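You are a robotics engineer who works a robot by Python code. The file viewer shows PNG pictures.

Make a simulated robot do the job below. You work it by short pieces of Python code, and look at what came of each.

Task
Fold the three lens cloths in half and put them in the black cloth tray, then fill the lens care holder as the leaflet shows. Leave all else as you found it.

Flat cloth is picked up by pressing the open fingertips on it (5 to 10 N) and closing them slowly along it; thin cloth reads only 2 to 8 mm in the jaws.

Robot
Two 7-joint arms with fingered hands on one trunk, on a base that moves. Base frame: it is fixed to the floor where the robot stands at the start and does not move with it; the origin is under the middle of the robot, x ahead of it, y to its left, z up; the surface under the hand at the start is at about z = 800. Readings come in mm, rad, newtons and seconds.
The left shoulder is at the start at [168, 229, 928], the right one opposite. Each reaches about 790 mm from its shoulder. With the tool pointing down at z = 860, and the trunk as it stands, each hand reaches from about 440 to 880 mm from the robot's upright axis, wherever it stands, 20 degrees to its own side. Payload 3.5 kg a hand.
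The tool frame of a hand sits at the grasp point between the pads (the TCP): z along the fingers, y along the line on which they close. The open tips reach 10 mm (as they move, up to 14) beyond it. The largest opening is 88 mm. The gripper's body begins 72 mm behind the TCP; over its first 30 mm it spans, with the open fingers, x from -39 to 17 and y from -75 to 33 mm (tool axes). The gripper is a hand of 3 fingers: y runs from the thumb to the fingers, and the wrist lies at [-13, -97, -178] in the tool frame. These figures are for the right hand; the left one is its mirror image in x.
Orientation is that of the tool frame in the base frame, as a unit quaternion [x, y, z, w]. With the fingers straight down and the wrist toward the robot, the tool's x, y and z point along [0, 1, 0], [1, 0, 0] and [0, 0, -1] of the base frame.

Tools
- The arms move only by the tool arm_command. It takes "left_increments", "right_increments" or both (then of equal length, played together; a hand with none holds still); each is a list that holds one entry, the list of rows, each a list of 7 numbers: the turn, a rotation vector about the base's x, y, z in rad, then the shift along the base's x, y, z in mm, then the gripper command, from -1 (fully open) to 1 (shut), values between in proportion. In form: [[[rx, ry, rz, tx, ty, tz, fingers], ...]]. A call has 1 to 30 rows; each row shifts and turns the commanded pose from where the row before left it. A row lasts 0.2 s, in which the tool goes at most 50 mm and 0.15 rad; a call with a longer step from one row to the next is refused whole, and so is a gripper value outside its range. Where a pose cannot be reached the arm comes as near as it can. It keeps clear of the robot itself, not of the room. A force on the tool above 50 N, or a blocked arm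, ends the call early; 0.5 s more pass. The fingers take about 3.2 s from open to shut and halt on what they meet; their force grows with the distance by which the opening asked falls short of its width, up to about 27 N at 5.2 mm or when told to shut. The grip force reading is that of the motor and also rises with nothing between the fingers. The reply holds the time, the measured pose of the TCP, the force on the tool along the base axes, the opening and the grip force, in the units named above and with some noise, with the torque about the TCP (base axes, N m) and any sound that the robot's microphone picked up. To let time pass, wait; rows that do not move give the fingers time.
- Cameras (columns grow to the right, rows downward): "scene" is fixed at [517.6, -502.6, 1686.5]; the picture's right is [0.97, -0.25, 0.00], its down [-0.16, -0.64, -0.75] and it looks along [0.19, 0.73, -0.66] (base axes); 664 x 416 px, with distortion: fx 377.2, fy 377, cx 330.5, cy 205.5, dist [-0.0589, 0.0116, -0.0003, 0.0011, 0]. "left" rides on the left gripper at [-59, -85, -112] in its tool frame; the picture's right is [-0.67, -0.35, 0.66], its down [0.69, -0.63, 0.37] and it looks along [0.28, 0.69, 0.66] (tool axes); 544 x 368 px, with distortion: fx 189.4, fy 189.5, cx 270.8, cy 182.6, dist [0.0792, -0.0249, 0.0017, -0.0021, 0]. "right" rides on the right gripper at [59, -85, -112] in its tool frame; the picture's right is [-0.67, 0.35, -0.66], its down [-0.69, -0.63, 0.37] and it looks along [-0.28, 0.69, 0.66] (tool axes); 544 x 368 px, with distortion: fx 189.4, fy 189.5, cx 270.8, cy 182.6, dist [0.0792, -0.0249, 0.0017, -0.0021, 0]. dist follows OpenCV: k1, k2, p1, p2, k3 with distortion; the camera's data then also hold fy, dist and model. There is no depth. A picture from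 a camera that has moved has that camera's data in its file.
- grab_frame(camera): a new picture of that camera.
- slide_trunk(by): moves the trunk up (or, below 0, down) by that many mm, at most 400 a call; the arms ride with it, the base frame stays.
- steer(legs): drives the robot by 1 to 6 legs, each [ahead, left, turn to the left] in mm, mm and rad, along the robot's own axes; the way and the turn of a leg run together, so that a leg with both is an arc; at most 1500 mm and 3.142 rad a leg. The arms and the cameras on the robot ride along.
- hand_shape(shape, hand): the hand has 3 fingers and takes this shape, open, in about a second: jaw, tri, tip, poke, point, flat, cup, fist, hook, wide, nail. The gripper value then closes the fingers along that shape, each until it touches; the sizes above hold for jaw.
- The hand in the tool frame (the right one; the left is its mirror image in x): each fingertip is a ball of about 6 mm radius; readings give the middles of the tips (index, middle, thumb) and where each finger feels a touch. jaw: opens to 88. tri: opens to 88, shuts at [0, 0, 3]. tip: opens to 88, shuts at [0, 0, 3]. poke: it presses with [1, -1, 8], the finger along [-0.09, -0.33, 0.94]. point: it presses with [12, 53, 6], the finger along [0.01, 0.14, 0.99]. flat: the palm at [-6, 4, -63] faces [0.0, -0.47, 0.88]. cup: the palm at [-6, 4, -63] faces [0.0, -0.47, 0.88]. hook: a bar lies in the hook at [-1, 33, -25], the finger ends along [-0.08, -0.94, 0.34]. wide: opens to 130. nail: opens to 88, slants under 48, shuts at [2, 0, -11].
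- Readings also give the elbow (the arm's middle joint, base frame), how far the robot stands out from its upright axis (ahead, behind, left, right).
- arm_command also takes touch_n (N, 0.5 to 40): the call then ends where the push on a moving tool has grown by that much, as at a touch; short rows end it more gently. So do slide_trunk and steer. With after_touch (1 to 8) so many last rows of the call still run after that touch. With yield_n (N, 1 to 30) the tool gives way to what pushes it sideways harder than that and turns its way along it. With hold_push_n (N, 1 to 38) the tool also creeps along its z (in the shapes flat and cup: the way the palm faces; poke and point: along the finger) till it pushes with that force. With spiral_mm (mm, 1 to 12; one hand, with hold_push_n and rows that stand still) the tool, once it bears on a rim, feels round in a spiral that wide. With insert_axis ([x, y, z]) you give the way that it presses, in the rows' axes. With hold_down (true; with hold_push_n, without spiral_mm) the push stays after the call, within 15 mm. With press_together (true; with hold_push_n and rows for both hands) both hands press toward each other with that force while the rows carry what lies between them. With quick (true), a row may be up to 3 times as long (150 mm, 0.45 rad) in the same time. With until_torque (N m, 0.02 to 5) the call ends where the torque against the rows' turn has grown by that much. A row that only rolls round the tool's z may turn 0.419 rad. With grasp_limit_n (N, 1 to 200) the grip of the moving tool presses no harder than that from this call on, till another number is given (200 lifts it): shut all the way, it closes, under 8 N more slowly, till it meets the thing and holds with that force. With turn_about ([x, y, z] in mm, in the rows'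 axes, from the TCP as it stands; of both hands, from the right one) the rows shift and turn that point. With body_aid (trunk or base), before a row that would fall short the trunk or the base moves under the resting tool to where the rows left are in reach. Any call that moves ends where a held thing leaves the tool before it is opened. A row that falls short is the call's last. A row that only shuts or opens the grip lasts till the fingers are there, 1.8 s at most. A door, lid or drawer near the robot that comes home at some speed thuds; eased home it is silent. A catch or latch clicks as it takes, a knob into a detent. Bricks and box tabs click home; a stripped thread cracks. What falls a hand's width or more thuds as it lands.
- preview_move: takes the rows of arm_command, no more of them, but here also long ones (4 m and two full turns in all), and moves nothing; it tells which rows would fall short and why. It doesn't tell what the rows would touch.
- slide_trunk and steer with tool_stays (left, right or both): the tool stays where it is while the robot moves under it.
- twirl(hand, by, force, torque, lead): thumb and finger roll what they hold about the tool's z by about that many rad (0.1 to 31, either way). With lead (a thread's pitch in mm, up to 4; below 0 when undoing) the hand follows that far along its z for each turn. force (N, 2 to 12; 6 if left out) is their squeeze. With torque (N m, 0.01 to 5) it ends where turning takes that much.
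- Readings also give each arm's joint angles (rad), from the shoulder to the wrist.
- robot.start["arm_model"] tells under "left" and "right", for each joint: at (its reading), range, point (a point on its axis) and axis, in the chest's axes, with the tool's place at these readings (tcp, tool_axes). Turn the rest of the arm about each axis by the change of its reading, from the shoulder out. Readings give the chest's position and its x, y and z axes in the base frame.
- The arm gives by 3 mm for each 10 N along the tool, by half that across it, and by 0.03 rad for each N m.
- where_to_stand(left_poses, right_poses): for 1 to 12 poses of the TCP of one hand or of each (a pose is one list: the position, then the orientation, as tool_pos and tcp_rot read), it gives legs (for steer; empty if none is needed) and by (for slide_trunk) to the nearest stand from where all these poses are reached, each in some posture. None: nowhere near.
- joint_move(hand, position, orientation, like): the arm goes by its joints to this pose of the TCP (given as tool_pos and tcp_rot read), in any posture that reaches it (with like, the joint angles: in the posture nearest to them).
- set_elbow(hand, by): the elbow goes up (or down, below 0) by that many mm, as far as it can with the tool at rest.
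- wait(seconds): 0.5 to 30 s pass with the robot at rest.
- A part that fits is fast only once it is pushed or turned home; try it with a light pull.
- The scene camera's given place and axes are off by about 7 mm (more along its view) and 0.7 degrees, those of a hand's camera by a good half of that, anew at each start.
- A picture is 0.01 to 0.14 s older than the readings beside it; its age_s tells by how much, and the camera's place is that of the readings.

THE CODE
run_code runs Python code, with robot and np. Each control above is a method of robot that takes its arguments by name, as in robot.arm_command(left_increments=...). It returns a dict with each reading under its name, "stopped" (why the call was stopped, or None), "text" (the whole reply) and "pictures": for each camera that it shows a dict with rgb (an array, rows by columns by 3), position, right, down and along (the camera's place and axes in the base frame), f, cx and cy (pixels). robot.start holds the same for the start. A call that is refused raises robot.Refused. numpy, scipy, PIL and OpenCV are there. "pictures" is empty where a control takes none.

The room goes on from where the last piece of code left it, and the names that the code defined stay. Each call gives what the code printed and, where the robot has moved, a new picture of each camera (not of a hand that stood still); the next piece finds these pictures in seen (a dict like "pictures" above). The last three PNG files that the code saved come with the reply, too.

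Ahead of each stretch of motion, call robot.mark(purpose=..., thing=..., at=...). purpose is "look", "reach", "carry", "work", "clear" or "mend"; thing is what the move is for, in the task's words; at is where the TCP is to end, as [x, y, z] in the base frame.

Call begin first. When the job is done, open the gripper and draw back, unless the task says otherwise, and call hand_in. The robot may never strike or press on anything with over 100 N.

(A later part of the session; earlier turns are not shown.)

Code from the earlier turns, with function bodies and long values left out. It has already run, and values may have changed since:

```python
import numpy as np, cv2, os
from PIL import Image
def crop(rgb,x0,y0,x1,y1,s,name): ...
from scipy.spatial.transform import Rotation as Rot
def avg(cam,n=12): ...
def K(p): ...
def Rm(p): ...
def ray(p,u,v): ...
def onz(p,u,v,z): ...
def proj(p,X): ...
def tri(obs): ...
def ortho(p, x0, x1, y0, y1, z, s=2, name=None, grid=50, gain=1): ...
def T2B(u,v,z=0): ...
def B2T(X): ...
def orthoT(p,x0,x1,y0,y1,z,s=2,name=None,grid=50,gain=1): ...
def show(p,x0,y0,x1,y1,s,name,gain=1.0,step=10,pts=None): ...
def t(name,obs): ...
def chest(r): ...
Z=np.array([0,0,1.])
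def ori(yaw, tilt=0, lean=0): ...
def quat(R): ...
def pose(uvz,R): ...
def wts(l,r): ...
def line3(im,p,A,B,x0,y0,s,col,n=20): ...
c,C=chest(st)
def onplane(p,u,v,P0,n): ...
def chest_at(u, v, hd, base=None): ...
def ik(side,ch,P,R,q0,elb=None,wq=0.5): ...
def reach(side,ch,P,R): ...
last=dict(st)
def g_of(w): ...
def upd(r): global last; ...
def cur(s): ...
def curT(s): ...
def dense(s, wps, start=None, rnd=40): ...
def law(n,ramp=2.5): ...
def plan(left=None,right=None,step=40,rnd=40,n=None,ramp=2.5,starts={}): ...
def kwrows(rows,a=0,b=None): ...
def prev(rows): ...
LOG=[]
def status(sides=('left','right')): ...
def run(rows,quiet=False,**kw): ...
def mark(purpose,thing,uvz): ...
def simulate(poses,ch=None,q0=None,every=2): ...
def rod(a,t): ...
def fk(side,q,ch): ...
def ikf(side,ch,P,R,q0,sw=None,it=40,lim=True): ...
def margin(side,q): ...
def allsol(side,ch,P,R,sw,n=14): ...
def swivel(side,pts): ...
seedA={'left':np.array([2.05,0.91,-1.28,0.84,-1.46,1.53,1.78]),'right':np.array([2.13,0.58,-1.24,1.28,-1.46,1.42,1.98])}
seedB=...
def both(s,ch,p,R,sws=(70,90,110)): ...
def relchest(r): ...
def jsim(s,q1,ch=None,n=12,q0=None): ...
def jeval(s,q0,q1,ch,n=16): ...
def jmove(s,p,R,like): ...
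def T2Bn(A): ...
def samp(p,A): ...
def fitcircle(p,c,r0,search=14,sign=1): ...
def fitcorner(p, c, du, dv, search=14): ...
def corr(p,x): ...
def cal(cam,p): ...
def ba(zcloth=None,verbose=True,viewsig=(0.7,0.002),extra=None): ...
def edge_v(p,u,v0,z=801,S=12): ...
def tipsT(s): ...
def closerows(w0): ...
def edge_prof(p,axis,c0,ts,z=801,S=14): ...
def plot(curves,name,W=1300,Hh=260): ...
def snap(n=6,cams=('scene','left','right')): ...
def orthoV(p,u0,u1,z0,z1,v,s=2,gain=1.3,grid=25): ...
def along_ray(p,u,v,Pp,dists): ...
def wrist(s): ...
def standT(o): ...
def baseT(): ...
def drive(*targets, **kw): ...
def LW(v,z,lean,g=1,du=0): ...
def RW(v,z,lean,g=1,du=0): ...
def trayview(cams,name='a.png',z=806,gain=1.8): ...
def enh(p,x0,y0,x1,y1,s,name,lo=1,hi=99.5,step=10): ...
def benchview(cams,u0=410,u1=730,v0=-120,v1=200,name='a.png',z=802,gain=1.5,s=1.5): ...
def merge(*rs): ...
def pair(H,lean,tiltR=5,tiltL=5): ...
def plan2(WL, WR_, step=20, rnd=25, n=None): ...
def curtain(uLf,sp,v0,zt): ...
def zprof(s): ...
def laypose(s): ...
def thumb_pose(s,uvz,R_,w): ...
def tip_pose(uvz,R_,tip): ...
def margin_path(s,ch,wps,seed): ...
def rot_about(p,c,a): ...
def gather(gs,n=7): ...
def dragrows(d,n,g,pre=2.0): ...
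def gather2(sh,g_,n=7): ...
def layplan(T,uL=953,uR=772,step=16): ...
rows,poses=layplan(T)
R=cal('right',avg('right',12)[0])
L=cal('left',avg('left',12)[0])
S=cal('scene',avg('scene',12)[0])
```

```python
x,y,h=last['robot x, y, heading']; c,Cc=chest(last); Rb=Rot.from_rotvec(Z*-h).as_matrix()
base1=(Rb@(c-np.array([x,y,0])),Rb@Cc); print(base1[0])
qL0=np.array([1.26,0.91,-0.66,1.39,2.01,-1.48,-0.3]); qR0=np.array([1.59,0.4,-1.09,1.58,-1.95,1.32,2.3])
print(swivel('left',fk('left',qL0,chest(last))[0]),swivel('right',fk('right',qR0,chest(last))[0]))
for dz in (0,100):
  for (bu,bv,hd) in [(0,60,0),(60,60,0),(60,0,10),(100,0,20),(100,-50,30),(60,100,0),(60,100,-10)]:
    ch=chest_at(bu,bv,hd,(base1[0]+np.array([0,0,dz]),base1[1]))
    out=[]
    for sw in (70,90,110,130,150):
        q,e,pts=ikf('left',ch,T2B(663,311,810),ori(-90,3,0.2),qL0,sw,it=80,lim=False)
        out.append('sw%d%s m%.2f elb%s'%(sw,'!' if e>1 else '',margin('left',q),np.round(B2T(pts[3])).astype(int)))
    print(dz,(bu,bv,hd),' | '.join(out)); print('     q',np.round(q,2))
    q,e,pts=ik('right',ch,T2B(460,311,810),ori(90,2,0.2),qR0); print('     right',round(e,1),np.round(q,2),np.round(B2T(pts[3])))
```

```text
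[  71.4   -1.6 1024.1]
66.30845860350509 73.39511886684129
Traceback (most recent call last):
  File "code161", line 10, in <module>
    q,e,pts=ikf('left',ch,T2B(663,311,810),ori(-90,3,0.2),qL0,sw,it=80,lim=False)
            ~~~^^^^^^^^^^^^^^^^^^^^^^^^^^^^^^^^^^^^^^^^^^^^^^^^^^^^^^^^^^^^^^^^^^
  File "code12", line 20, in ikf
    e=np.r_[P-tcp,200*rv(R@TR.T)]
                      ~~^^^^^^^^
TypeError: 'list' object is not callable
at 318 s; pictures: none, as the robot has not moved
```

```python
def rv(M):
    return Rot.from_matrix(M).as_rotvec()
for dz in (0,100):
  for (bu,bv,hd) in [(0,60,0),(60,60,0),(60,0,10),(100,0,20),(100,-50,30),(60,100,0),(60,100,-10)]:
    ch=chest_at(bu,bv,hd,(base1[0]+np.array([0,0,dz]),base1[1]))
    out=[]
    for sw in (70,90,110,130,150):
        q,e,pts=ikf('left',ch,T2B(663,311,810),ori(-90,3,0.2),qL0,sw,it=80,lim=False)
        out.append('sw%d%s m%.2f elb%s'%(sw,'!' if e>1 else '',margin('left',q),np.round(B2T(pts[3])).astype(int)))
    print(dz,(bu,bv,hd),' | '.join(out)); print('     q',np.round(q,2))
    q,e,pts=ik('right',ch,T2B(460,311,810),ori(90,2,0.2),qR0); print('     right',round(e,1),np.round(q,2),np.round(B2T(pts[3])))
```

```text
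0 (0, 60, 0) sw70 m0.46 elb[382 448 969] | sw90 m0.22 elb[ 383  455 1006] | sw110 m-0.06 elb[ 387  450 1044] | sw130 m-0.40 elb[ 394  431 1077] | sw150 m-0.78 elb[ 402  403 1101]
     q [ 2.07  0.89 -2.44  0.92  3.65 -1.33 -1.51]
     right 0.0 [ 1.71  0.05 -1.11  1.21 -2.16  1.22  2.66] [404. -66. 963.]
0 (60, 60, 0) sw70 m0.51 elb[397 500 948] | sw90 m0.33 elb[ 398  510 1004] | sw110 m0.08 elb[ 405  502 1063] | sw130 m-0.28 elb[ 416  474 1114] | sw150 m-0.71 elb[ 430  432 1150]
     q [ 2.26  1.03 -2.58  1.35  3.57 -1.06 -1.67]
     right 0.0 [ 1.67  0.06 -1.13  1.44 -2.33  1.29  2.87] [463. -71. 950.]
0 (60, 0, 10) sw70 m0.43 elb[381 434 966] | sw90 m0.21 elb[ 381  442 1006] | sw110 m-0.07 elb[ 386  436 1047] | sw130 m-0.40 elb[ 395  417 1083] | sw150 m-0.78 elb[ 406  387 1108]
     q [ 2.11  0.82 -2.44  0.98  3.64 -1.34 -1.57]
     right 0.0 [ 1.66  0.1  -1.11  1.4  -2.39  1.29  2.96] [487. -71. 951.]
0 (100, 0, 20) sw70 m0.44 elb[381 438 967] | sw90 m0.21 elb[ 382  446 1007] | sw110 m-0.06 elb[ 387  440 1047] | sw130 m-0.40 elb[ 395  421 1082] | sw150 m-0.78 elb[ 406  392 1107]
     q [ 2.14  0.63 -2.39  0.97  3.64 -1.33 -1.56]
     right 0.0 [ 1.4   0.19 -0.92  1.72 -2.79  1.64  2.97] [538. -46. 887.]
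0 (100, -50, 30) sw70! m0.24 elb[371 338 993] | sw90! m0.21 elb[ 372  339 1012] | sw110! m0.10 elb[ 369  345 1003] | sw130! m0.13 elb[ 372  339 1002] | sw150! m0.15 elb[ 372  337 1001]
     q [ 1.72  0.24 -0.04  0.18  1.65 -2.08 -1.06]
     right 6.6 [ 1.37  0.26 -0.85  1.69 -2.83  1.68  2.97] [552. -40. 884.]
0 (60, 100, 0) sw70 m0.57 elb[408 527 946] | sw90 m0.39 elb[ 410  538 1005] | sw110 m0.13 elb[ 417  528 1065] | sw130 m-0.24 elb[ 426  499 1118] | sw150 m-0.71 elb[ 437  455 1155]
     q [ 2.28  0.97 -2.55  1.4   3.57 -0.98 -1.65]
     right 0.0 [ 1.61  0.18 -1.12  1.61 -2.35  1.33  2.89] [472. -70. 941.]
0 (60, 100, -10) sw70 m0.55 elb[412 532 937] | sw90 m0.41 elb[ 414  545 1002] | sw110 m0.17 elb[ 422  534 1071] | sw130 m-0.20 elb[ 435  501 1131] | sw150 m-0.68 elb[ 451  453 1173]
     q [ 2.4   1.22 -2.77  1.57  3.55 -0.91 -1.74]
     right 0.0 [ 1.7  -0.04 -1.15  1.38 -2.23  1.26  2.74] [428. -69. 954.]
100 (0, 60, 0) sw70 m0.57 elb[ 382  426 1025] | sw90 m0.29 elb[ 388  433 1053] | sw110 m-0.02 elb[ 396  429 1082] | sw130 m-0.38 elb[ 405  416 1107] | sw150 m-0.77 elb[ 414  395 1125]
     q [ 1.82  0.79 -2.35  0.76  3.63 -1.26 -1.63]
     right 0.0 [ 1.53 -0.02 -1.18  1.08 -2.2   1.06  2.59] [ 383.  -61. 1007.]
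100 (60, 60, 0) sw70 m0.65 elb[ 390  485 1002] | sw90 m0.44 elb[ 400  497 1052] | sw110 m0.16 elb[ 416  491 1102] | sw130 m-0.23 elb[ 435  468 1147] | sw150 m-0.70 elb[ 453  431 1180]
     q [ 1.97  0.97 -2.45  1.24  3.56 -0.95 -1.82]
     right 0.0 [ 1.46 -0.   -1.21  1.33 -2.42  1.14  2.82] [438. -73. 988.]
100 (60, 0, 10) sw70 m0.55 elb[ 381  413 1022] | sw90 m0.29 elb[ 387  421 1053] | sw110 m-0.01 elb[ 396  418 1086] | sw130 m-0.36 elb[ 408  404 1114] | sw150 m-0.75 elb[ 421  381 1134]
     q [ 1.87  0.72 -2.36  0.83  3.62 -1.27 -1.69]
     right 0.0 [ 1.46  0.03 -1.17  1.28 -2.49  1.14  2.91] [462. -74. 989.]
100 (100, 0, 20) sw70 m0.55 elb[ 381  417 1023] | sw90 m0.29 elb[ 387  425 1054] | sw110 m-0.01 elb[ 396  422 1086] | sw130 m-0.37 elb[ 408  408 1113] | sw150 m-0.76 elb[ 419  385 1133]
     q [ 1.92  0.53 -2.36  0.81  3.62 -1.26 -1.68]
     right 2.3 [ 1.22  0.17 -1.03  1.61 -2.83  1.4   2.97] [513. -65. 937.]
100 (100, -50, 30) sw70! m-1.18 elb[ 354  345 1035] | sw90! m0.44 elb[ 375  311 1057] | sw110! m0.47 elb[ 360  353 1072] | sw130! m0.50 elb[ 368  339 1074] | sw150! m0.29 elb[ 342  376 1052]
     q [ 1.68  0.43 -1.28  0.43  2.57 -1.55 -1.33]
     right 12.6 [ 1.2   0.23 -0.94  1.57 -2.83  1.42  2.97] [530. -61. 937.]
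100 (60, 100, 0) sw70 m0.71 elb[ 399  513 1000] | sw90 m0.50 elb[ 411  525 1052] | sw110 m0.21 elb[ 428  518 1105] | sw130 m-0.20 elb[ 445  492 1151] | sw150 m-0.70 elb[ 462  452 1185]
     q [ 2.01  0.9  -2.45  1.29  3.57 -0.86 -1.81]
     right 0.0 [ 1.4   0.12 -1.2   1.51 -2.46  1.19  2.83] [446. -73. 977.]
100 (60, 100, -10) sw70 m0.72 elb[401 520 991] | sw90 m0.54 elb[ 415  534 1049] | sw110 m0.28 elb[ 435  527 1110] | sw130 m-0.13 elb[ 458  499 1164] | sw150 m-0.68 elb[ 481  454 1203]
     q [ 2.04  1.19 -2.54  1.47  3.54 -0.78 -1.91]
     right 0.0 [ 1.5  -0.1  -1.25  1.27 -2.31  1.11  2.68] [404. -67. 994.]
at 318 s; pictures: none, as the robot has not moved
```

```python
def tostand(p,Rm,A,B):
    # pose p,Rm (bench) at stand A -> bench pose at stand B
    d=np.radians(B[2]-A[2]); c_,s_=np.cos(d),np.sin(d); x,y=p[0]-A[0],p[1]-A[1]
    return (B[0]+c_*x-s_*y,B[1]+s_*x+c_*y,p[2]), Rot.from_rotvec(Z*d).as_matrix()@Rm
A=(262,-213,-17.3)
for B in [(45,-15,8),(60,-35,10),(30,-10,4),(10,5,0),(20,-15,4),(70,-45,14)]:
    ch=chest_at(*B,base1); print('stand',B)
    for nm,p,Rm in [('transit',)+tostand((945,-270,878),ori(-90,10,0),A,B),('gather',(663,311,810),ori(-90,3,0.2)),('lift',(655,285,945),ori(-90,3,0))]:
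        out=[]
        for sw in (55,70,90):
            q,e,pts=ikf('left',ch,T2B(*p),Rm,qL0,sw,it=80,lim=False)
            out.append('sw%d%s m%.2f q4 %.2f elb%s'%(sw,'!' if e>1 else '',margin('left',q),q[3],np.round(B2T(pts[3])).astype(int)))
        print('  ',nm,np.round(p),' | '.join(out),'wr',np.round(B2T(pts[5])))
    for yaw in (90,98):
      out=[]
      for sw in (70,85,100):
        q,e,pts=ikf('right',ch,T2B(460,311,810),ori(yaw,2,0.2),qR0,sw,it=80,lim=False); out.append('sw%d%s %s'%(sw,'!' if e>1 else '',np.round(q,2)))
      print('    right',yaw,' | '.join(out))
```

```text
stand (45, -15, 8)
   transit [687. 225. 878.] sw55 m0.97 q4 1.34 elb[380 401 948] | sw70 m0.86 q4 1.35 elb[375 420 985] | sw90 m0.68 q4 1.36 elb[ 370  430 1042] wr [ 629.  305. 1055.]
   gather [663 311 810] sw55 m0.55 q4 0.87 elb[382 399 948] | sw70 m0.40 q4 0.88 elb[379 411 971] | sw90 m0.17 q4 0.89 elb[ 380  418 1006] wr [666. 409. 988.]
   lift [655 285 945] sw55 m0.32 q4 0.96 elb[ 393  399 1014] | sw70 m0.21 q4 0.97 elb[ 385  411 1039] | sw90 m0.01 q4 0.97 elb[ 377  416 1078] wr [ 658.  382. 1123.]
    right 90 sw70 [ 1.7   0.   -1.09  1.21 -2.32  1.25  2.85] | sw85 [ 1.84  0.06 -1.28  1.21 -2.08  1.07  2.97] | sw100 [ 1.98  0.09 -1.47  1.21 -1.83  0.88  3.05]
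    right 98 sw70 [ 1.71 -0.   -1.08  1.15 -2.18  1.24  2.64] | sw85 [ 1.84  0.05 -1.27  1.15 -1.93  1.06  2.73] | sw100 [ 1.98  0.08 -1.47  1.15 -1.66  0.88  2.78]
stand (60, -35, 10)
   transit [693. 228. 878.] sw55 m0.97 q4 1.34 elb[380 393 948] | sw70 m0.86 q4 1.35 elb[375 411 985] | sw90 m0.68 q4 1.36 elb[ 370  421 1042] wr [ 632.  305. 1055.]
   gather [663 311 810] sw55 m0.53 q4 0.88 elb[382 390 948] | sw70 m0.38 q4 0.88 elb[380 402 971] | sw90 m0.15 q4 0.89 elb[ 380  409 1006] wr [666. 409. 988.]
   lift [655 285 945] sw55 m0.29 q4 0.97 elb[ 393  392 1013] | sw70 m0.19 q4 0.98 elb[ 384  404 1039] | sw90 m-0.00 q4 0.98 elb[ 376  408 1078] wr [ 658.  382. 1123.]
    right 90 sw70 [ 1.71 -0.02 -1.09  1.2  -2.35  1.25  2.9 ] | sw85 [ 1.84  0.04 -1.28  1.2  -2.12  1.07  3.02] | sw100 [ 1.98  0.07 -1.47  1.2  -1.87  0.89  3.11]
    right 98 sw70 [ 1.72 -0.02 -1.09  1.14 -2.22  1.23  2.7 ] | sw85 [ 1.85  0.03 -1.27  1.14 -1.97  1.05  2.79] | sw100 [ 1.98  0.06 -1.47  1.15 -1.7   0.88  2.84]
stand (30, -10, 4)
   transit [687. 185. 878.] sw55 m0.97 q4 1.34 elb[393 382 948] | sw70 m0.86 q4 1.35 elb[390 401 985] | sw90 m0.68 q4 1.36 elb[ 385  411 1042] wr [ 635.  269. 1055.]
   gather [663 311 810] sw55 m0.55 q4 0.88 elb[382 399 947] | sw70 m0.40 q4 0.89 elb[380 411 970] | sw90 m0.17 q4 0.90 elb[ 380  418 1006] wr [666. 409. 988.]
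   lift [655 285 945] sw55 m0.31 q4 0.97 elb[ 394  399 1013] | sw70 m0.20 q4 0.98 elb[ 385  411 1039] | sw90 m0.01 q4 0.98 elb[ 377  416 1078] wr [ 658.  382. 1123.]
    right 90 sw70 [ 1.75 -0.09 -1.08  1.05 -2.23  1.21  2.73] | sw85 [ 1.87 -0.04 -1.27  1.06 -1.98  1.05  2.82] | sw100 [ 2.   -0.01 -1.46  1.06 -1.71  0.88  2.87]
    right 98 sw70 [ 1.76 -0.1  -1.07  0.98 -2.1   1.22  2.5 ] | sw85 [ 1.88 -0.05 -1.27  0.98 -1.83  1.06  2.56] | sw100 [ 2.   -0.03 -1.46  0.98 -1.54  0.91  2.58]
stand (10, 5, 0)
   transit [679. 154. 878.] sw55 m0.97 q4 1.34 elb[400 370 948] | sw70 m0.86 q4 1.35 elb[397 390 985] | sw90 m0.68 q4 1.36 elb[ 394  400 1042] wr [ 633.  241. 1055.]
   gather [663 311 810] sw55 m0.55 q4 0.87 elb[382 401 948] | sw70 m0.40 q4 0.88 elb[380 413 971] | sw90 m0.17 q4 0.88 elb[ 380  420 1005] wr [666. 409. 988.]
   lift [655 285 945] sw55 m0.33 q4 0.96 elb[ 393  401 1014] | sw70 m0.21 q4 0.96 elb[ 385  413 1039] | sw90 m0.02 q4 0.97 elb[ 377  418 1078] wr [ 658.  382. 1123.]
    right 90 sw70 [ 1.79 -0.16 -1.07  0.91 -2.14  1.19  2.58] | sw85 [ 1.9  -0.11 -1.26  0.92 -1.87  1.05  2.65] | sw100 [ 2.01 -0.08 -1.45  0.92 -1.59  0.9   2.68]
    right 98 sw70 [ 1.81 -0.18 -1.06  0.82 -2.01  1.22  2.34] | sw85 [ 1.91 -0.14 -1.25  0.82 -1.73  1.08  2.38] | sw100 [ 2.01 -0.12 -1.45  0.82 -1.43  0.96  2.38]
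stand (20, -15, 4)
   transit [677. 180. 878.] sw55 m0.97 q4 1.34 elb[383 377 948] | sw70 m0.86 q4 1.35 elb[380 396 985] | sw90 m0.68 q4 1.36 elb[ 375  406 1042] wr [ 625.  264. 1055.]
   gather [663 311 810] sw55 m0.55 q4 0.77 elb[382 384 957] | sw70 m0.38 q4 0.77 elb[380 394 976] | sw90 m0.14 q4 0.78 elb[ 380  400 1006] wr [666. 408. 988.]
   lift [655 285 945] sw55 m0.32 q4 0.87 elb[ 390  385 1021] | sw70 m0.19 q4 0.88 elb[ 383  396 1043] | sw90 m-0.01 q4 0.88 elb[ 375  400 1078] wr [ 658.  382. 1123.]
    right 90 sw70 [ 1.77 -0.11 -1.07  0.97 -2.19  1.2   2.67] | sw85 [ 1.88 -0.06 -1.27  0.98 -1.94  1.05  2.75] | sw100 [ 2.   -0.04 -1.46  0.98 -1.66  0.89  2.79]
    right 98 sw70 [ 1.78 -0.13 -1.06  0.89 -2.06  1.21  2.44] | sw85 [ 1.89 -0.08 -1.26  0.89 -1.79  1.07  2.49] | sw100 [ 2.   -0.06 -1.46  0.89 -1.49  0.93  2.5 ]
stand (70, -45, 14)
   transit [683. 261. 878.] sw55 m0.97 q4 1.34 elb[360 404 948] | sw70 m0.86 q4 1.35 elb[353 422 985] | sw90 m0.68 q4 1.36 elb[ 347  431 1042] wr [ 617.  334. 1055.]
   gather [663 311 810] sw55 m0.53 q4 0.79 elb[382 378 956] | sw70 m0.37 q4 0.79 elb[380 388 976] | sw90 m0.13 q4 0.80 elb[ 380  394 1007] wr [666. 409. 988.]
   lift [655 285 945] sw55 m0.29 q4 0.89 elb[ 390  381 1019] | sw70 m0.18 q4 0.90 elb[ 383  391 1043] | sw90 m-0.02 q4 0.91 elb[ 375  396 1078] wr [ 658.  382. 1123.]
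    right 90 sw70 [ 1.68  0.05 -1.1   1.28 -2.41  1.28  2.99] | sw85 [ 1.82  0.11 -1.28  1.29 -2.19  1.1   3.12] | sw100 [ 1.97  0.14 -1.47  1.29 -1.96  0.9   3.23]
    right 98 sw70 [ 1.69  0.05 -1.09  1.23 -2.28  1.25  2.79] | sw85 [ 1.82  0.11 -1.28  1.24 -2.04  1.06  2.9 ] | sw100 [ 1.97  0.14 -1.47  1.24 -1.78  0.87  2.97]
at 318 s; pictures: none, as the robot has not moved
```

```python
B=(52,-25,9); ch=chest_at(*B,base1)
def chk(nm,p,Rm,s='left',ch_=None,sws=(55,70,85)):
    out=[]
    for sw in sws:
        q,e,pts=ikf(s,ch_ or ch,T2B(*p),Rm,qL0 if s=='left' else qR0,sw,it=80,lim=False)
        out.append('sw%d%s m%.2f q2 %.2f elb%s'%(sw,'!' if e>1 else '',margin(s,q),q[1],np.round(B2T(pts[3])).astype(int)))
    print('  ',nm,np.round(p),' | '.join(out),'wr',np.round(B2T(pts[5])))
for p,Rm in [((950,-300,900),ori(-90,10,14)),((950,-320,900),ori(-90,10,14)),((950,-320,895),ori(-90,8,11)),((930,-335,885),ori(-95,6,4))]:
    chk('transit',*tostand(p,Rm,A,B))
for p,Rm in [((663,311,815),ori(-90,3,0.2)),((645,300,870),ori(-90,3,0)),((630,255,935),ori(-89,4,6)),((632,180,951),ori(-85,6,18)),((660,105,951),ori(-78,10,31))]:
    chk('lift',p,Rm)
for p,Rm in [((460,311,815),ori(95,2,0.2)),((445,300,870),ori(95,3,0)),((433,251,935),ori(96,3,6)),((436,163,951),ori(99,3,18)),((468,64,951),ori(102,3,31))]:
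    chk('liftR',p,Rm,'right',sws=(70,85))
```

```text
transit [707. 202. 900.] sw55 m0.88 q2 0.79 elb[378 399 947] | sw70 m0.74 q2 0.92 elb[373 417 984] | sw85 m0.56 q2 1.02 elb[ 369  426 1024] wr [ 635.  319. 1049.]
   transit [716. 184. 900.] sw55 m0.91 q2 0.75 elb[388 387 950] | sw70 m0.76 q2 0.87 elb[383 405 985] | sw85 m0.58 q2 0.97 elb[ 380  413 1025] wr [ 643.  301. 1049.]
   transit [716. 184. 895.] sw55 m0.91 q2 0.73 elb[394 380 955] | sw70 m0.76 q2 0.85 elb[389 397 989] | sw85 m0.58 q2 0.94 elb[ 386  405 1027] wr [ 651.  296. 1051.]
   transit [705. 162. 885.] sw55 m0.89 q2 0.67 elb[407 358 961] | sw70 m0.75 q2 0.78 elb[404 375 993] | sw85 m0.59 q2 0.86 elb[ 401  383 1030] wr [ 660.  261. 1056.]
   lift [663 311 815] sw55 m0.53 q2 0.78 elb[382 395 951] | sw70 m0.38 q2 0.87 elb[380 407 974] | sw85 m0.21 q2 0.94 elb[ 379  413 1000] wr [666. 409. 993.]
   lift [645 300 870] sw55 m0.43 q2 0.85 elb[374 411 965] | sw70 m0.32 q2 0.96 elb[368 425 994] | sw85 m0.18 q2 1.04 elb[ 364  432 1026] wr [ 648.  397. 1048.]
   lift [630 255 935] sw55 m0.32 q2 0.90 elb[372 417 982] | sw70 m0.22 q2 1.02 elb[ 362  433 1015] | sw85 m0.09 q2 1.11 elb[ 355  440 1053] wr [ 629.  370. 1102.]
   lift [632 180 951] sw55 m0.41 q2 0.86 elb[373 412 965] | sw70 m0.28 q2 0.99 elb[ 364  430 1003] | sw85 m0.10 q2 1.10 elb[ 357  439 1046] wr [ 617.  326. 1091.]
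   lift [660 105 951] sw55 m0.59 q2 0.76 elb[382 391 941] | sw70 m0.41 q2 0.90 elb[377 412 981] | sw85 m0.17 q2 1.00 elb[ 373  422 1026] wr [ 618.  275. 1054.]
   liftR [460 311 815] sw70 m0.25 q2 -0.01 elb[461 -71 963] | sw85 m0.15 q2 0.05 elb[470 -73 999] wr [475. 214. 993.]
   liftR [445 300 870] sw70 m0.20 q2 0.04 elb[470 -77 986] | sw85 m0.09 q2 0.11 elb[ 478  -82 1027] wr [ 457.  204. 1048.]
   liftR [433 251 935] sw70 m0.11 q2 0.24 elb[ 498 -128 1002] | sw85 m-0.03 q2 0.34 elb[ 504 -141 1052] wr [ 449.  137. 1102.]
   liftR [436 163 951] sw70 m0.05 q2 0.58 elb[ 516 -242  982] | sw85 m-0.08 q2 0.71 elb[ 519 -259 1042] wr [ 464.   19. 1091.]
   liftR [468  64 951] sw70 m0.35 q2 0.95 elb[ 479 -373  955] | sw85 m0.34 q2 1.11 elb[ 479 -389 1019] wr [ 511. -105. 1054.]
at 318 s; pictures: none, as the robot has not moved
```

```python
for B in [(38,-36,9),(45,-50,12)]:
  ch=chest_at(*B,base1); print(B)
  for p,Rm in [((950,-310,900),ori(-90,10,14))]:
    chk('transit',*tostand(p,Rm,A,B))
  for p,Rm in [((662,311,815),ori(-90,3,0.2)),((650,298,870),ori(-90,3,0)),((637,250,935),ori(-89,4,5)),((638,175,951),ori(-85,6,17)),((660,105,951),ori(-78,10,31))]:
    chk('lift',p,Rm)
  for p,Rm in [((462,311,815),ori(96,2,0.2)),((451,298,870),ori(100,3,0)),((441,246,935),ori(104,3,5)),((443,158,951),ori(106,3,17)),((468,64,951),ori(104,3,31))]:
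    chk('liftR',p,Rm,'right',sws=(70,85))
```

```text
(38, -36, 9)
   transit [698. 182. 900.] sw55 m0.90 q2 0.77 elb[369 382 949] | sw70 m0.75 q2 0.90 elb[364 400 984] | sw85 m0.57 q2 0.99 elb[ 361  409 1025] wr [ 625.  299. 1049.]
   lift [662 311 815] sw55 m0.53 q2 0.75 elb[382 369 966] | sw70 m0.36 q2 0.82 elb[380 378 983] | sw85 m0.17 q2 0.87 elb[ 379  383 1002] wr [665. 408. 993.]
   lift [650 298 870] sw55 m0.44 q2 0.82 elb[375 385 979] | sw70 m0.30 q2 0.90 elb[ 370  396 1003] | sw85 m0.14 q2 0.97 elb[ 367  402 1029] wr [ 653.  395. 1048.]
   lift [637 250 935] sw55 m0.33 q2 0.86 elb[372 392 994] | sw70 m0.22 q2 0.96 elb[ 363  405 1024] | sw85 m0.07 q2 1.04 elb[ 357  411 1056] wr [ 636.  362. 1104.]
   lift [638 175 951] sw55 m0.40 q2 0.83 elb[371 389 975] | sw70 m0.26 q2 0.95 elb[ 362  406 1010] | sw85 m0.08 q2 1.04 elb[ 356  414 1049] wr [ 623.  319. 1093.]
   lift [660 105 951] sw55 m0.54 q2 0.75 elb[372 377 947] | sw70 m0.35 q2 0.88 elb[367 396 985] | sw85 m0.11 q2 0.98 elb[ 364  405 1027] wr [ 618.  275. 1054.]
   liftR [462 311 815] sw70 m0.35 q2 -0.05 elb[440 -69 969] | sw85 m0.29 q2 0.00 elb[ 447  -71 1001] wr [479. 215. 993.]
   liftR [451 298 870] sw70 m0.41 q2 0.01 elb[451 -78 993] | sw85 m0.33 q2 0.08 elb[ 457  -83 1029] wr [ 471.  203. 1048.]
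   liftR [441 246 935] sw70 m0.38 q2 0.22 elb[ 483 -133 1009] | sw85 m0.30 q2 0.31 elb[ 487 -144 1054] wr [ 472.  138. 1104.]
   liftR [443 158 951] sw70 m0.33 q2 0.57 elb[ 503 -247  988] | sw85 m0.28 q2 0.68 elb[ 505 -262 1044] wr [ 488.   20. 1093.]
   liftR [468  64 951] sw70 m0.45 q2 0.92 elb[ 472 -371  958] | sw85 m0.44 q2 1.06 elb[ 473 -386 1020] wr [ 517. -104. 1054.]
(45, -50, 12)
   transit [692. 202. 900.] sw55 m0.90 q2 0.77 elb[354 385 949] | sw70 m0.75 q2 0.90 elb[348 403 984] | sw85 m0.57 q2 0.99 elb[ 344  411 1025] wr [ 614.  315. 1049.]
   lift [662 311 815] sw55 m0.52 q2 0.68 elb[385 349 978] | sw70 m0.34 q2 0.73 elb[383 355 991] | sw85 m0.14 q2 0.77 elb[ 383  359 1005] wr [665. 409. 993.]
   lift [650 298 870] sw55 m0.43 q2 0.76 elb[374 369 987] | sw70 m0.29 q2 0.83 elb[ 369  379 1008] | sw85 m0.12 q2 0.89 elb[ 367  384 1030] wr [ 653.  395. 1048.]
   lift [637 250 935] sw55 m0.32 q2 0.80 elb[ 369  379 1000] | sw70 m0.20 q2 0.90 elb[ 361  392 1027] | sw85 m0.05 q2 0.97 elb[ 355  397 1057] wr [ 636.  362. 1104.]
   lift [638 175 951] sw55 m0.38 q2 0.78 elb[366 379 980] | sw70 m0.23 q2 0.90 elb[ 358  395 1012] | sw85 m0.05 q2 0.98 elb[ 352  402 1049] wr [ 623.  319. 1093.]
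   lift [660 105 951] sw55 m0.51 q2 0.71 elb[367 367 950] | sw70 m0.32 q2 0.83 elb[362 386 987] | sw85 m0.07 q2 0.93 elb[ 359  394 1027] wr [ 618.  275. 1054.]
   liftR [462 311 815] sw70 m0.31 q2 -0.02 elb[455 -71 968] | sw85 m0.22 q2 0.04 elb[ 462  -72 1000] wr [479. 215. 993.]
   liftR [451 298 870] sw70 m0.36 q2 0.04 elb[466 -79 992] | sw85 m0.27 q2 0.11 elb[ 472  -84 1028] wr [ 471.  203. 1048.]
   liftR [441 246 935] sw70 m0.33 q2 0.25 elb[ 497 -131 1008] | sw85 m0.23 q2 0.34 elb[ 502 -143 1054] wr [ 472.  138. 1104.]
   liftR [443 158 951] sw70 m0.26 q2 0.59 elb[ 521 -245  987] | sw85 m0.19 q2 0.71 elb[ 523 -261 1044] wr [ 488.   20. 1093.]
   liftR [468  64 951] sw70 m0.39 q2 0.95 elb[ 491 -373  956] | sw85 m0.38 q2 1.10 elb[ 492 -388 1019] wr [ 517. -104. 1054.]
at 318 s; pictures: none, as the robot has not moved
```

```python
g=g_of(30)
mark('clear','blue lens cloth',(935,-315,911))
r=run({s:[[0,0,0,0,0,0,g]] for s in ('left','right')})
WL=[((953,-300,862),ori(-90,10,-6),g),((935,-315,911),ori(-90,8,17),g)]
WR_=[((772,-303,862),ori(90,3,23),g),((762,-275,908),ori(90,3,17),g)]
rows,poses=plan2(WL,WR_,step=22,rnd=15)
o=prev(rows); simulate(poses,every=2)
if 'every row' in o['text']:
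    r=run(rows)
    S,L,R=snap(5)
    trayview([S,L,R],'a.png',z=815)
    Image.fromarray(np.clip(np.hstack([L['rgb'],R['rgb']])*1.7,0,255).astype(np.uint8)).resize((1632,552)).save('b.png')
```

```text
>> left joints allow a turn about the tool's z of: [0.698, -2.443] | right joints allow a turn about the tool's z of: [0.698, -6.283] | stops so far: 1
t 319.2 stopped None base [ 262. -213.] -17.3 chest [384.6, -126.8, 1024.1]
  left [ 953.3 -298.2  831.7] F [ 1.1  1.2 -0.9] w 32.0 gf 0.1 elbow [750. -13. 970.] q [ 1.5   0.74 -0.8   1.21  1.83 -1.57 -0.16]
  right [ 772.  -298.1  831.6] F [-0.5  0.3 -0.4] w 28.4 gf 0.0 elbow [ 552. -640.  933.] q [ 1.42  0.65 -0.98  1.52 -1.35  1.12  1.76]
preview: 7 rows every row is in reach
left fingertips at the last pose, as now bent (base frame): [[987.0, -44.0, 913.0], [1000.0, -40.0, 915.0], [981.0, -3.0, 903.0]]
right fingertips at the last pose, as now bent (base frame): [[798.0, -17.0, 911.0], [811.0, -13.0, 912.0], [816.0, -55.0, 899.0]]
left 0 tcp [ 953. -299.  839.] err 0.0 elb [752. -15. 971.] wr [ 933. -231. 1029.] [ 1.51  0.73 -0.79  1.19  1.84 -1.56 -0.19]
left 2 tcp [ 950. -303.  870.] err 0.0 elb [751.  -2. 974.] wr [ 932. -212. 1051.] [ 1.49  0.77 -0.71  1.23  1.9  -1.53 -0.21]
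left 4 tcp [ 940. -311.  897.] err 0.0 elb [746.  16. 958.] wr [ 929. -183. 1054.] [ 1.41  0.8  -0.59  1.31  1.97 -1.43 -0.29]
left 6 tcp [ 935. -315.  911.] err 0.0 elb [742.  23. 949.] wr [ 928. -170. 1053.] [ 1.37  0.8  -0.52  1.34  2.01 -1.38 -0.34]
right 0 tcp [ 772. -299.  839.] err 0.0 elb [ 554. -639.  936.] wr [ 779. -462.  960.] [ 1.44  0.65 -0.98  1.5  -1.34  1.14  1.76]
right 2 tcp [ 770. -298.  870.] err 0.0 elb [ 561. -641.  961.] wr [ 776. -455.  999.] [ 1.52  0.67 -0.99  1.53 -1.37  1.16  1.86]
right 4 tcp [ 765. -283.  895.] err 0.0 elb [ 571. -633.  985.] wr [ 770. -432. 1033.] [ 1.61  0.66 -1.01  1.56 -1.41  1.16  1.98]
right 6 tcp [ 762. -275.  908.] err 0.0 elb [ 576. -628.  998.] wr [ 767. -420. 1050.] [ 1.65  0.66 -1.02  1.57 -1.43  1.17  2.03]
   >> left joints allow a turn about the tool's z of: [1.047, -2.269] | right joints allow a turn about the tool's z of: [0.524, -5.411] | stops so far: 1
t 321.1 stopped None base [ 262. -213.] -17.3 chest [384.6, -126.6, 1024.1]
  left [ 935.3 -314.5  911.1] F [ 0.4  1.7 -3.1] w 31.9 gf 0.1 elbow [742.  28. 952.] q [ 1.37  0.81 -0.52  1.37  2.01 -1.38 -0.32]
  right [ 762.4 -274.2  907.9] F [ 0.1  0.1 -1. ] w 28.6 gf 0.0 elbow [ 575. -629. 1002.] q [ 1.66  0.67 -1.03  1.6  -1.43  1.16  2.06]
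Traceback (most recent call last):
  File "code166", line 10, in <module>
    S,L,R=snap(5)
          ~~~~^^^
  File "code31", line 8, in snap
    return [cal(c_,avg(c_,n)[0]) for c_ in cams]
            ~~~^^^^^^^^^^^^^^^^^
  File "code23", line 7, in cal
    def cal(cam,p): return corr(p,CAL[cam])
                           ~~~~^^^^^^^^^^^^
  File "code23", line 4, in corr
    q=dict(p); M=Rm(p); Uo,_,Vt=np.linalg.svd(M); M=Uo@Vt
                 ~~^^^
TypeError: 'numpy.ndarray' object is not callable
at 321 s; pictures: scene, right, left
```

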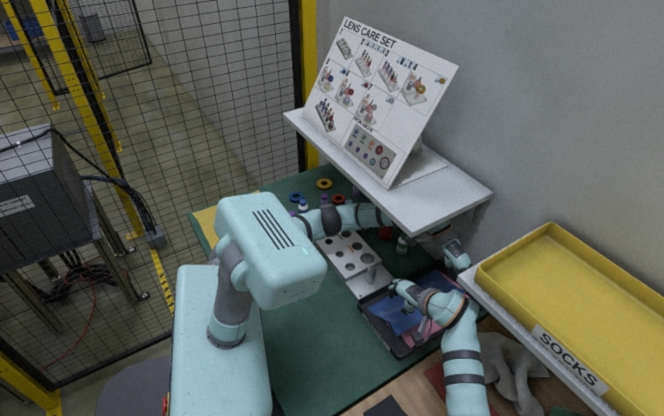

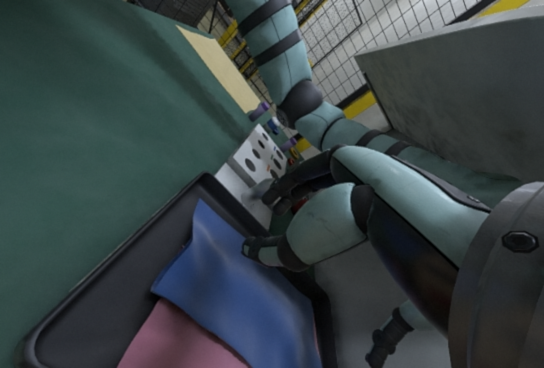

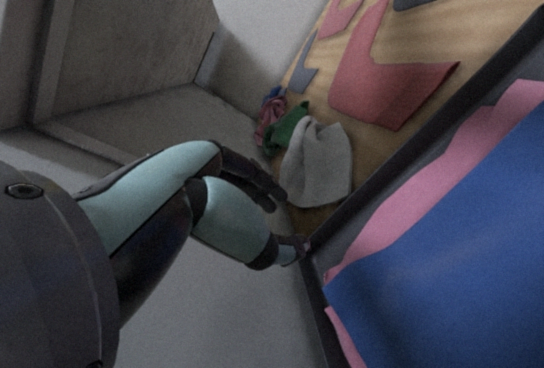

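```python
import linecache,re,types
defs={}
for k in range(1,175):
    ls=linecache.getlines('code%d'%k)
    for i,l in enumerate(ls):
        m=re.match(r'def (\w+)\(',l) or re.match(r'(\w+)\s*=\s*lambda',l)
        if m: defs[m.group(1)]=(k,i)
bad=[n for n in defs if not callable(globals().get(n))]
print(bad)
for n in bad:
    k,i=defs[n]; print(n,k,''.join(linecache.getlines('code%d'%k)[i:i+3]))
print(sorted(defs))
```

```text
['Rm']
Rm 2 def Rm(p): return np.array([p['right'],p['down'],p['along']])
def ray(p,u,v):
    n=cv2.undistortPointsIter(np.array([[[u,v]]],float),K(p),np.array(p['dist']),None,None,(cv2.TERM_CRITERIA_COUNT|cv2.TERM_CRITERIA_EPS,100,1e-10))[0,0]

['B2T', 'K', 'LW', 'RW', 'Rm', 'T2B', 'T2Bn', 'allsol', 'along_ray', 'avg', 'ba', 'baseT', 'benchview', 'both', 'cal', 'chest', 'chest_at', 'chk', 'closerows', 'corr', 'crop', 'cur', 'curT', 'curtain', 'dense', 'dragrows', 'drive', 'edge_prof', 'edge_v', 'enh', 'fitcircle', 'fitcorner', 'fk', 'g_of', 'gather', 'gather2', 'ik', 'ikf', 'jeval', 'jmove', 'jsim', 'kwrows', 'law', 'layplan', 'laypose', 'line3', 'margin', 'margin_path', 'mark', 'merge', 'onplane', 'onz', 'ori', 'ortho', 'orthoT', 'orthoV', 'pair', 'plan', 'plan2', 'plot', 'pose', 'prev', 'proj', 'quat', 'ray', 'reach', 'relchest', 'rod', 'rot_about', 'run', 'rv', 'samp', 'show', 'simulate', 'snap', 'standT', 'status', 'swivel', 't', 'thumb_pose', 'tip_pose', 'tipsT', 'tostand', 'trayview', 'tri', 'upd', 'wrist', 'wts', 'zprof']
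at 321 s; pictures: none, as the robot has not moved
```

```python
def Rm(p): return np.array([p['right'],p['down'],p['along']])
SAFE={n:globals()[n] for n in defs}
def fixnames():
    for n,f_ in SAFE.items():
        if not callable(globals().get(n)): globals()[n]=f_; print('restored',n)
print(type(K),type(C),np.shape(C))
S,L,R=snap(6)
trayview([S,L,R],'a.png',z=813)
Image.fromarray(np.clip(np.hstack([L['rgb'][:,200:],R['rgb'][:,:344]])*1.9,0,255).astype(np.uint8)).resize((1720,920)).save('b.png')
```

```text
<class 'function'> <class 'numpy.ndarray'> (3, 3)
at 321 s; pictures: a.png, b.png
```

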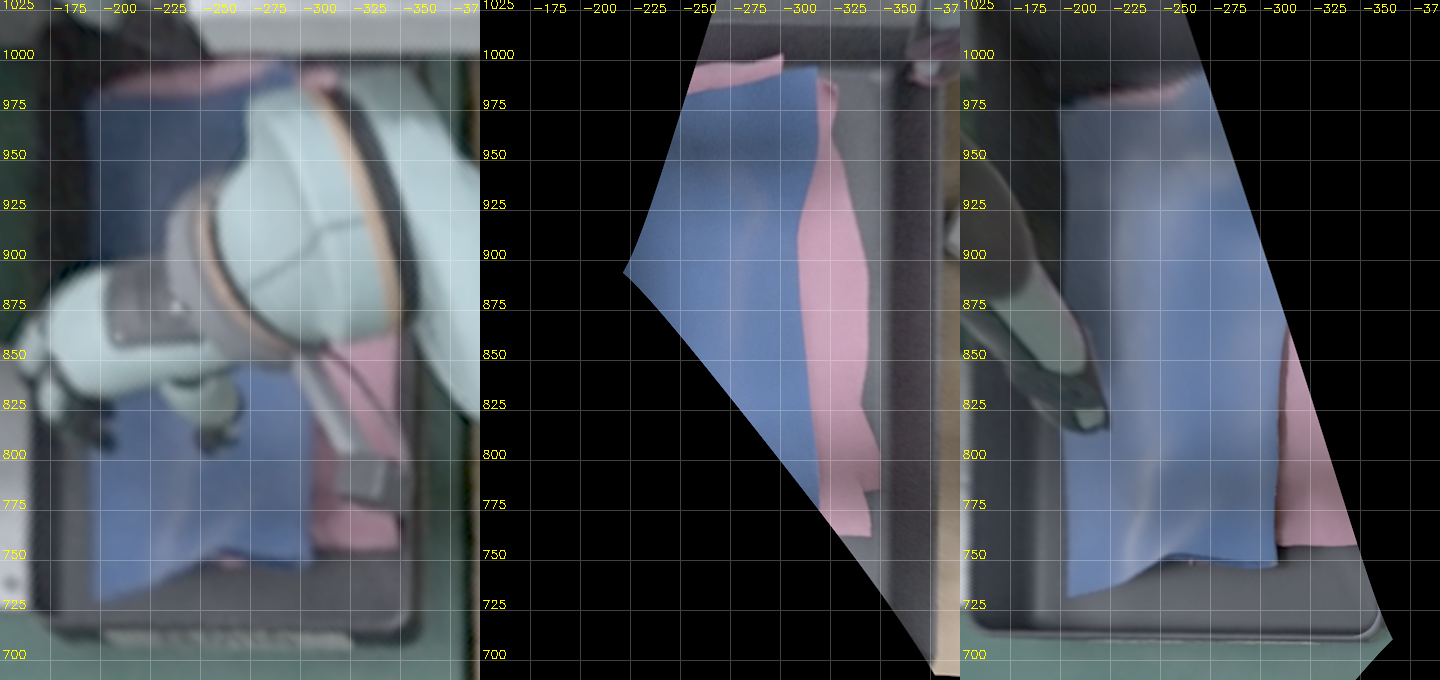

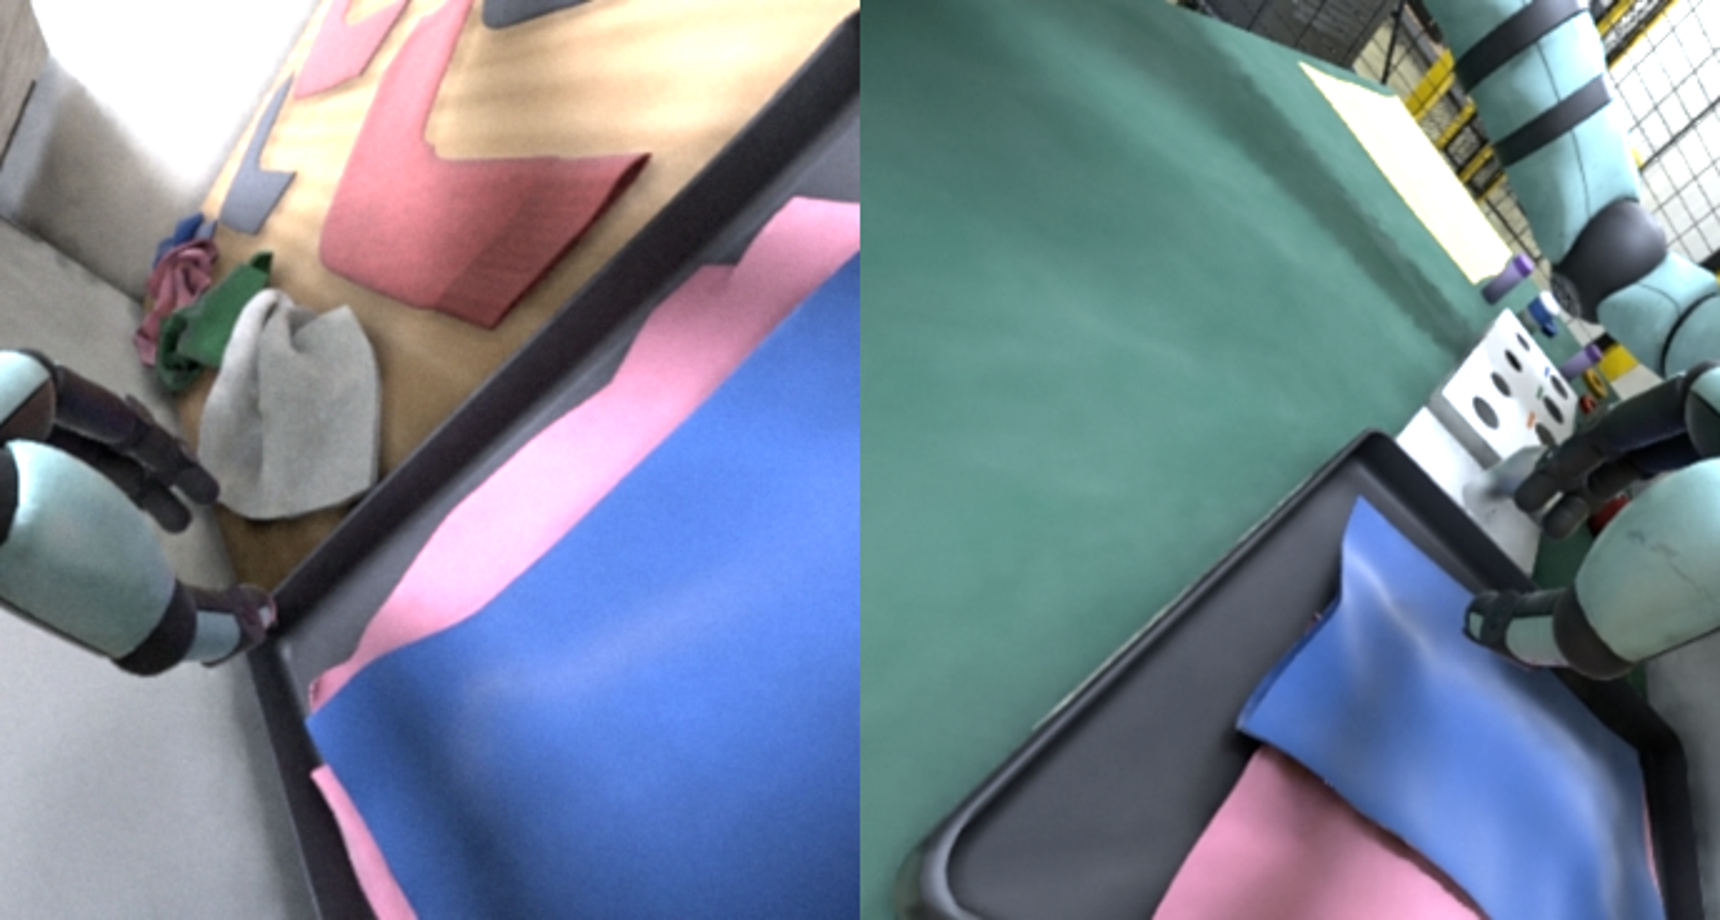

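```python
old=[r_ for r_ in LOG if r_['t']>286.5 and r_['t']<298 and 'scene' in r_['pictures']]
So=cal('scene',old[-1]['pictures']['scene'])
trayview([So,S],'a.png',z=810)
def sweep(stands,pts,A0):
    # path of riding points along arcs between stands
    out=[]; cur_=np.array(A0,float)
    for st in stands:
        st=np.array(st,float); dh=np.radians(st[2]-cur_[2]); d=st[:2]-cur_[:2]
        for f in np.linspace(0.2,1,5):
            if abs(dh)<1e-4: pos=cur_[:2]+f*d
            else:
                k=np.sin(dh*f/2)/np.sin(dh/2); a=dh*(f-1)/2; pos=cur_[:2]+k*np.array([np.cos(a)*d[0]-np.sin(a)*d[1],np.sin(a)*d[0]+np.cos(a)*d[1]])
            Bx=(pos[0],pos[1],cur_[2]+np.degrees(dh)*f)
            print(np.round(Bx),[np.round(tostand(p,np.eye(3),A0,Bx)[0][:2]).astype(int).tolist() for p in pts])
        cur_=st
A=(262,-213,-17.3)
sweep([(40,-190,-10),(48,-42,11)],[curT('left'),curT('right'),B2T(last['left_elbow'])],A)
print(); sweep([(48,-42,11)],[curT('left'),curT('right'),B2T(last['left_elbow'])],A)
```

```text
Traceback (most recent call last):
  File "code169", line 2, in <module>
    So=cal('scene',old[-1]['pictures']['scene'])
                   ~~~^^^^
IndexError: list index out of range
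at 321 s; pictures: none, as the robot has not moved
```

```python
print([(r_['t'],list(r_['pictures'])) for r_ in LOG[-8:]])
for xy in [(409,344.5),(421,343.5),(381,314),(465,295)]: print(xy,np.round(B2T(onz(S,*xy,808))))
def sweep(stands,pts,A0):
    out=[]; cur_=np.array(A0,float)
    for st in stands:
        st=np.array(st,float); dh=np.radians(st[2]-cur_[2]); d=st[:2]-cur_[:2]
        for f in np.linspace(0.2,1,5):
            if abs(dh)<1e-4: pos=cur_[:2]+f*d
            else:
                k=np.sin(dh*f/2)/np.sin(dh/2); a=dh*(f-1)/2; pos=cur_[:2]+k*np.array([np.cos(a)*d[0]-np.sin(a)*d[1],np.sin(a)*d[0]+np.cos(a)*d[1]])
            Bx=(pos[0],pos[1],cur_[2]+np.degrees(dh)*f)
            print(np.round(Bx),[np.round(tostand(p,np.eye(3),A0,Bx)[0][:2]).astype(int).tolist() for p in pts])
        cur_=st
A=(262,-213,-17.3)
sweep([(40,-190,-10),(48,-42,11)],[curT('left'),curT('right'),B2T(last['left_elbow'])],A)
print(); sweep([(48,-42,11)],[curT('left'),curT('right'),B2T(last['left_elbow'])],A)
```

```text
[(293.2, []), (296.8, []), (299.6, []), (304.5, []), (307.4, []), (315.8, []), (319.2, []), (321.1, [])]
(409, 344.5) [ 762. -338.  808.]
(421, 343.5) [ 790. -352.  808.]
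(381, 314) [ 755. -231.  808.]
(465, 295) [ 993. -305.  808.]
[ 218. -206.  -16.] [[894, -290], [720, -255], [691, 47]]
[ 174. -200.  -14.] [[851, -267], [676, -236], [640, 64]]
[ 129. -196.  -13.] [[808, -246], [633, -219], [589, 81]]
[  85. -192.  -11.] [[765, -225], [589, -202], [537, 96]]
[  40. -190.  -10.] [[721, -205], [544, -187], [485, 110]]
[  46. -161.   -6.] [[726, -126], [549, -121], [468, 171]]
[  50. -131.   -2.] [[725, -47], [548, -55], [446, 230]]
[  51. -101.    3.] [[719, 32], [543, 11], [421, 288]]
[ 51. -72.   7.] [[707, 111], [533, 77], [390, 344]]
[ 48. -42.  11.] [[689, 188], [518, 141], [356, 397]]

[ 226. -171.  -12.] [[906, -205], [730, -182], [680, 116]]
[ 187. -132.   -6.] [[867, -99], [690, -94], [610, 198]]
[144. -97.  -0.] [[817, 2], [640, -10], [532, 273]]
[ 97. -67.   5.] [[758, 98], [583, 69], [447, 339]]
[ 48. -42.  11.] [[689, 188], [518, 141], [356, 397]]
at 321 s; pictures: none, as the robot has not moved
```

```python
mark('reach','yellow lens cloth',(689,188,911))
drive((45,-185,-10),(48,-42,11))
S,L,R=snap(6)
Image.fromarray(np.hstack([orthoT(p,410,740,150,490,802,1.5,None,gain=1.2,grid=25) for p in (S,L,R)])).save('a.png')
trayview([S],'b.png',z=813)
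```

```text
legs [[-2.1735e+02 -2.4290e+01  1.3000e-01]
 [ 4.2700e+00  1.4377e+02  3.7000e-01]] took 3.2 ['stops so far: 1']
t 324.3 stopped None base [ 57. -45.] 10.8 chest [126.6, 7.1, 1024.1]
  left [694.  186.6 911. ] F [-0.3  0.9 -1.3] w 31.9 gf 0.2 elbow [362. 394. 952.] q [ 1.37  0.81 -0.52  1.37  2.01 -1.38 -0.32]
  right [522.7 139.8 907.9] F [ 0.1 -0.3  0.1] w 28.6 gf 0.0 elbow [ 526. -263. 1002.] q [ 1.66  0.67 -1.03  1.6  -1.43  1.16  2.06]
at 324 s; pictures: scene, right, left, a.png, b.png
```

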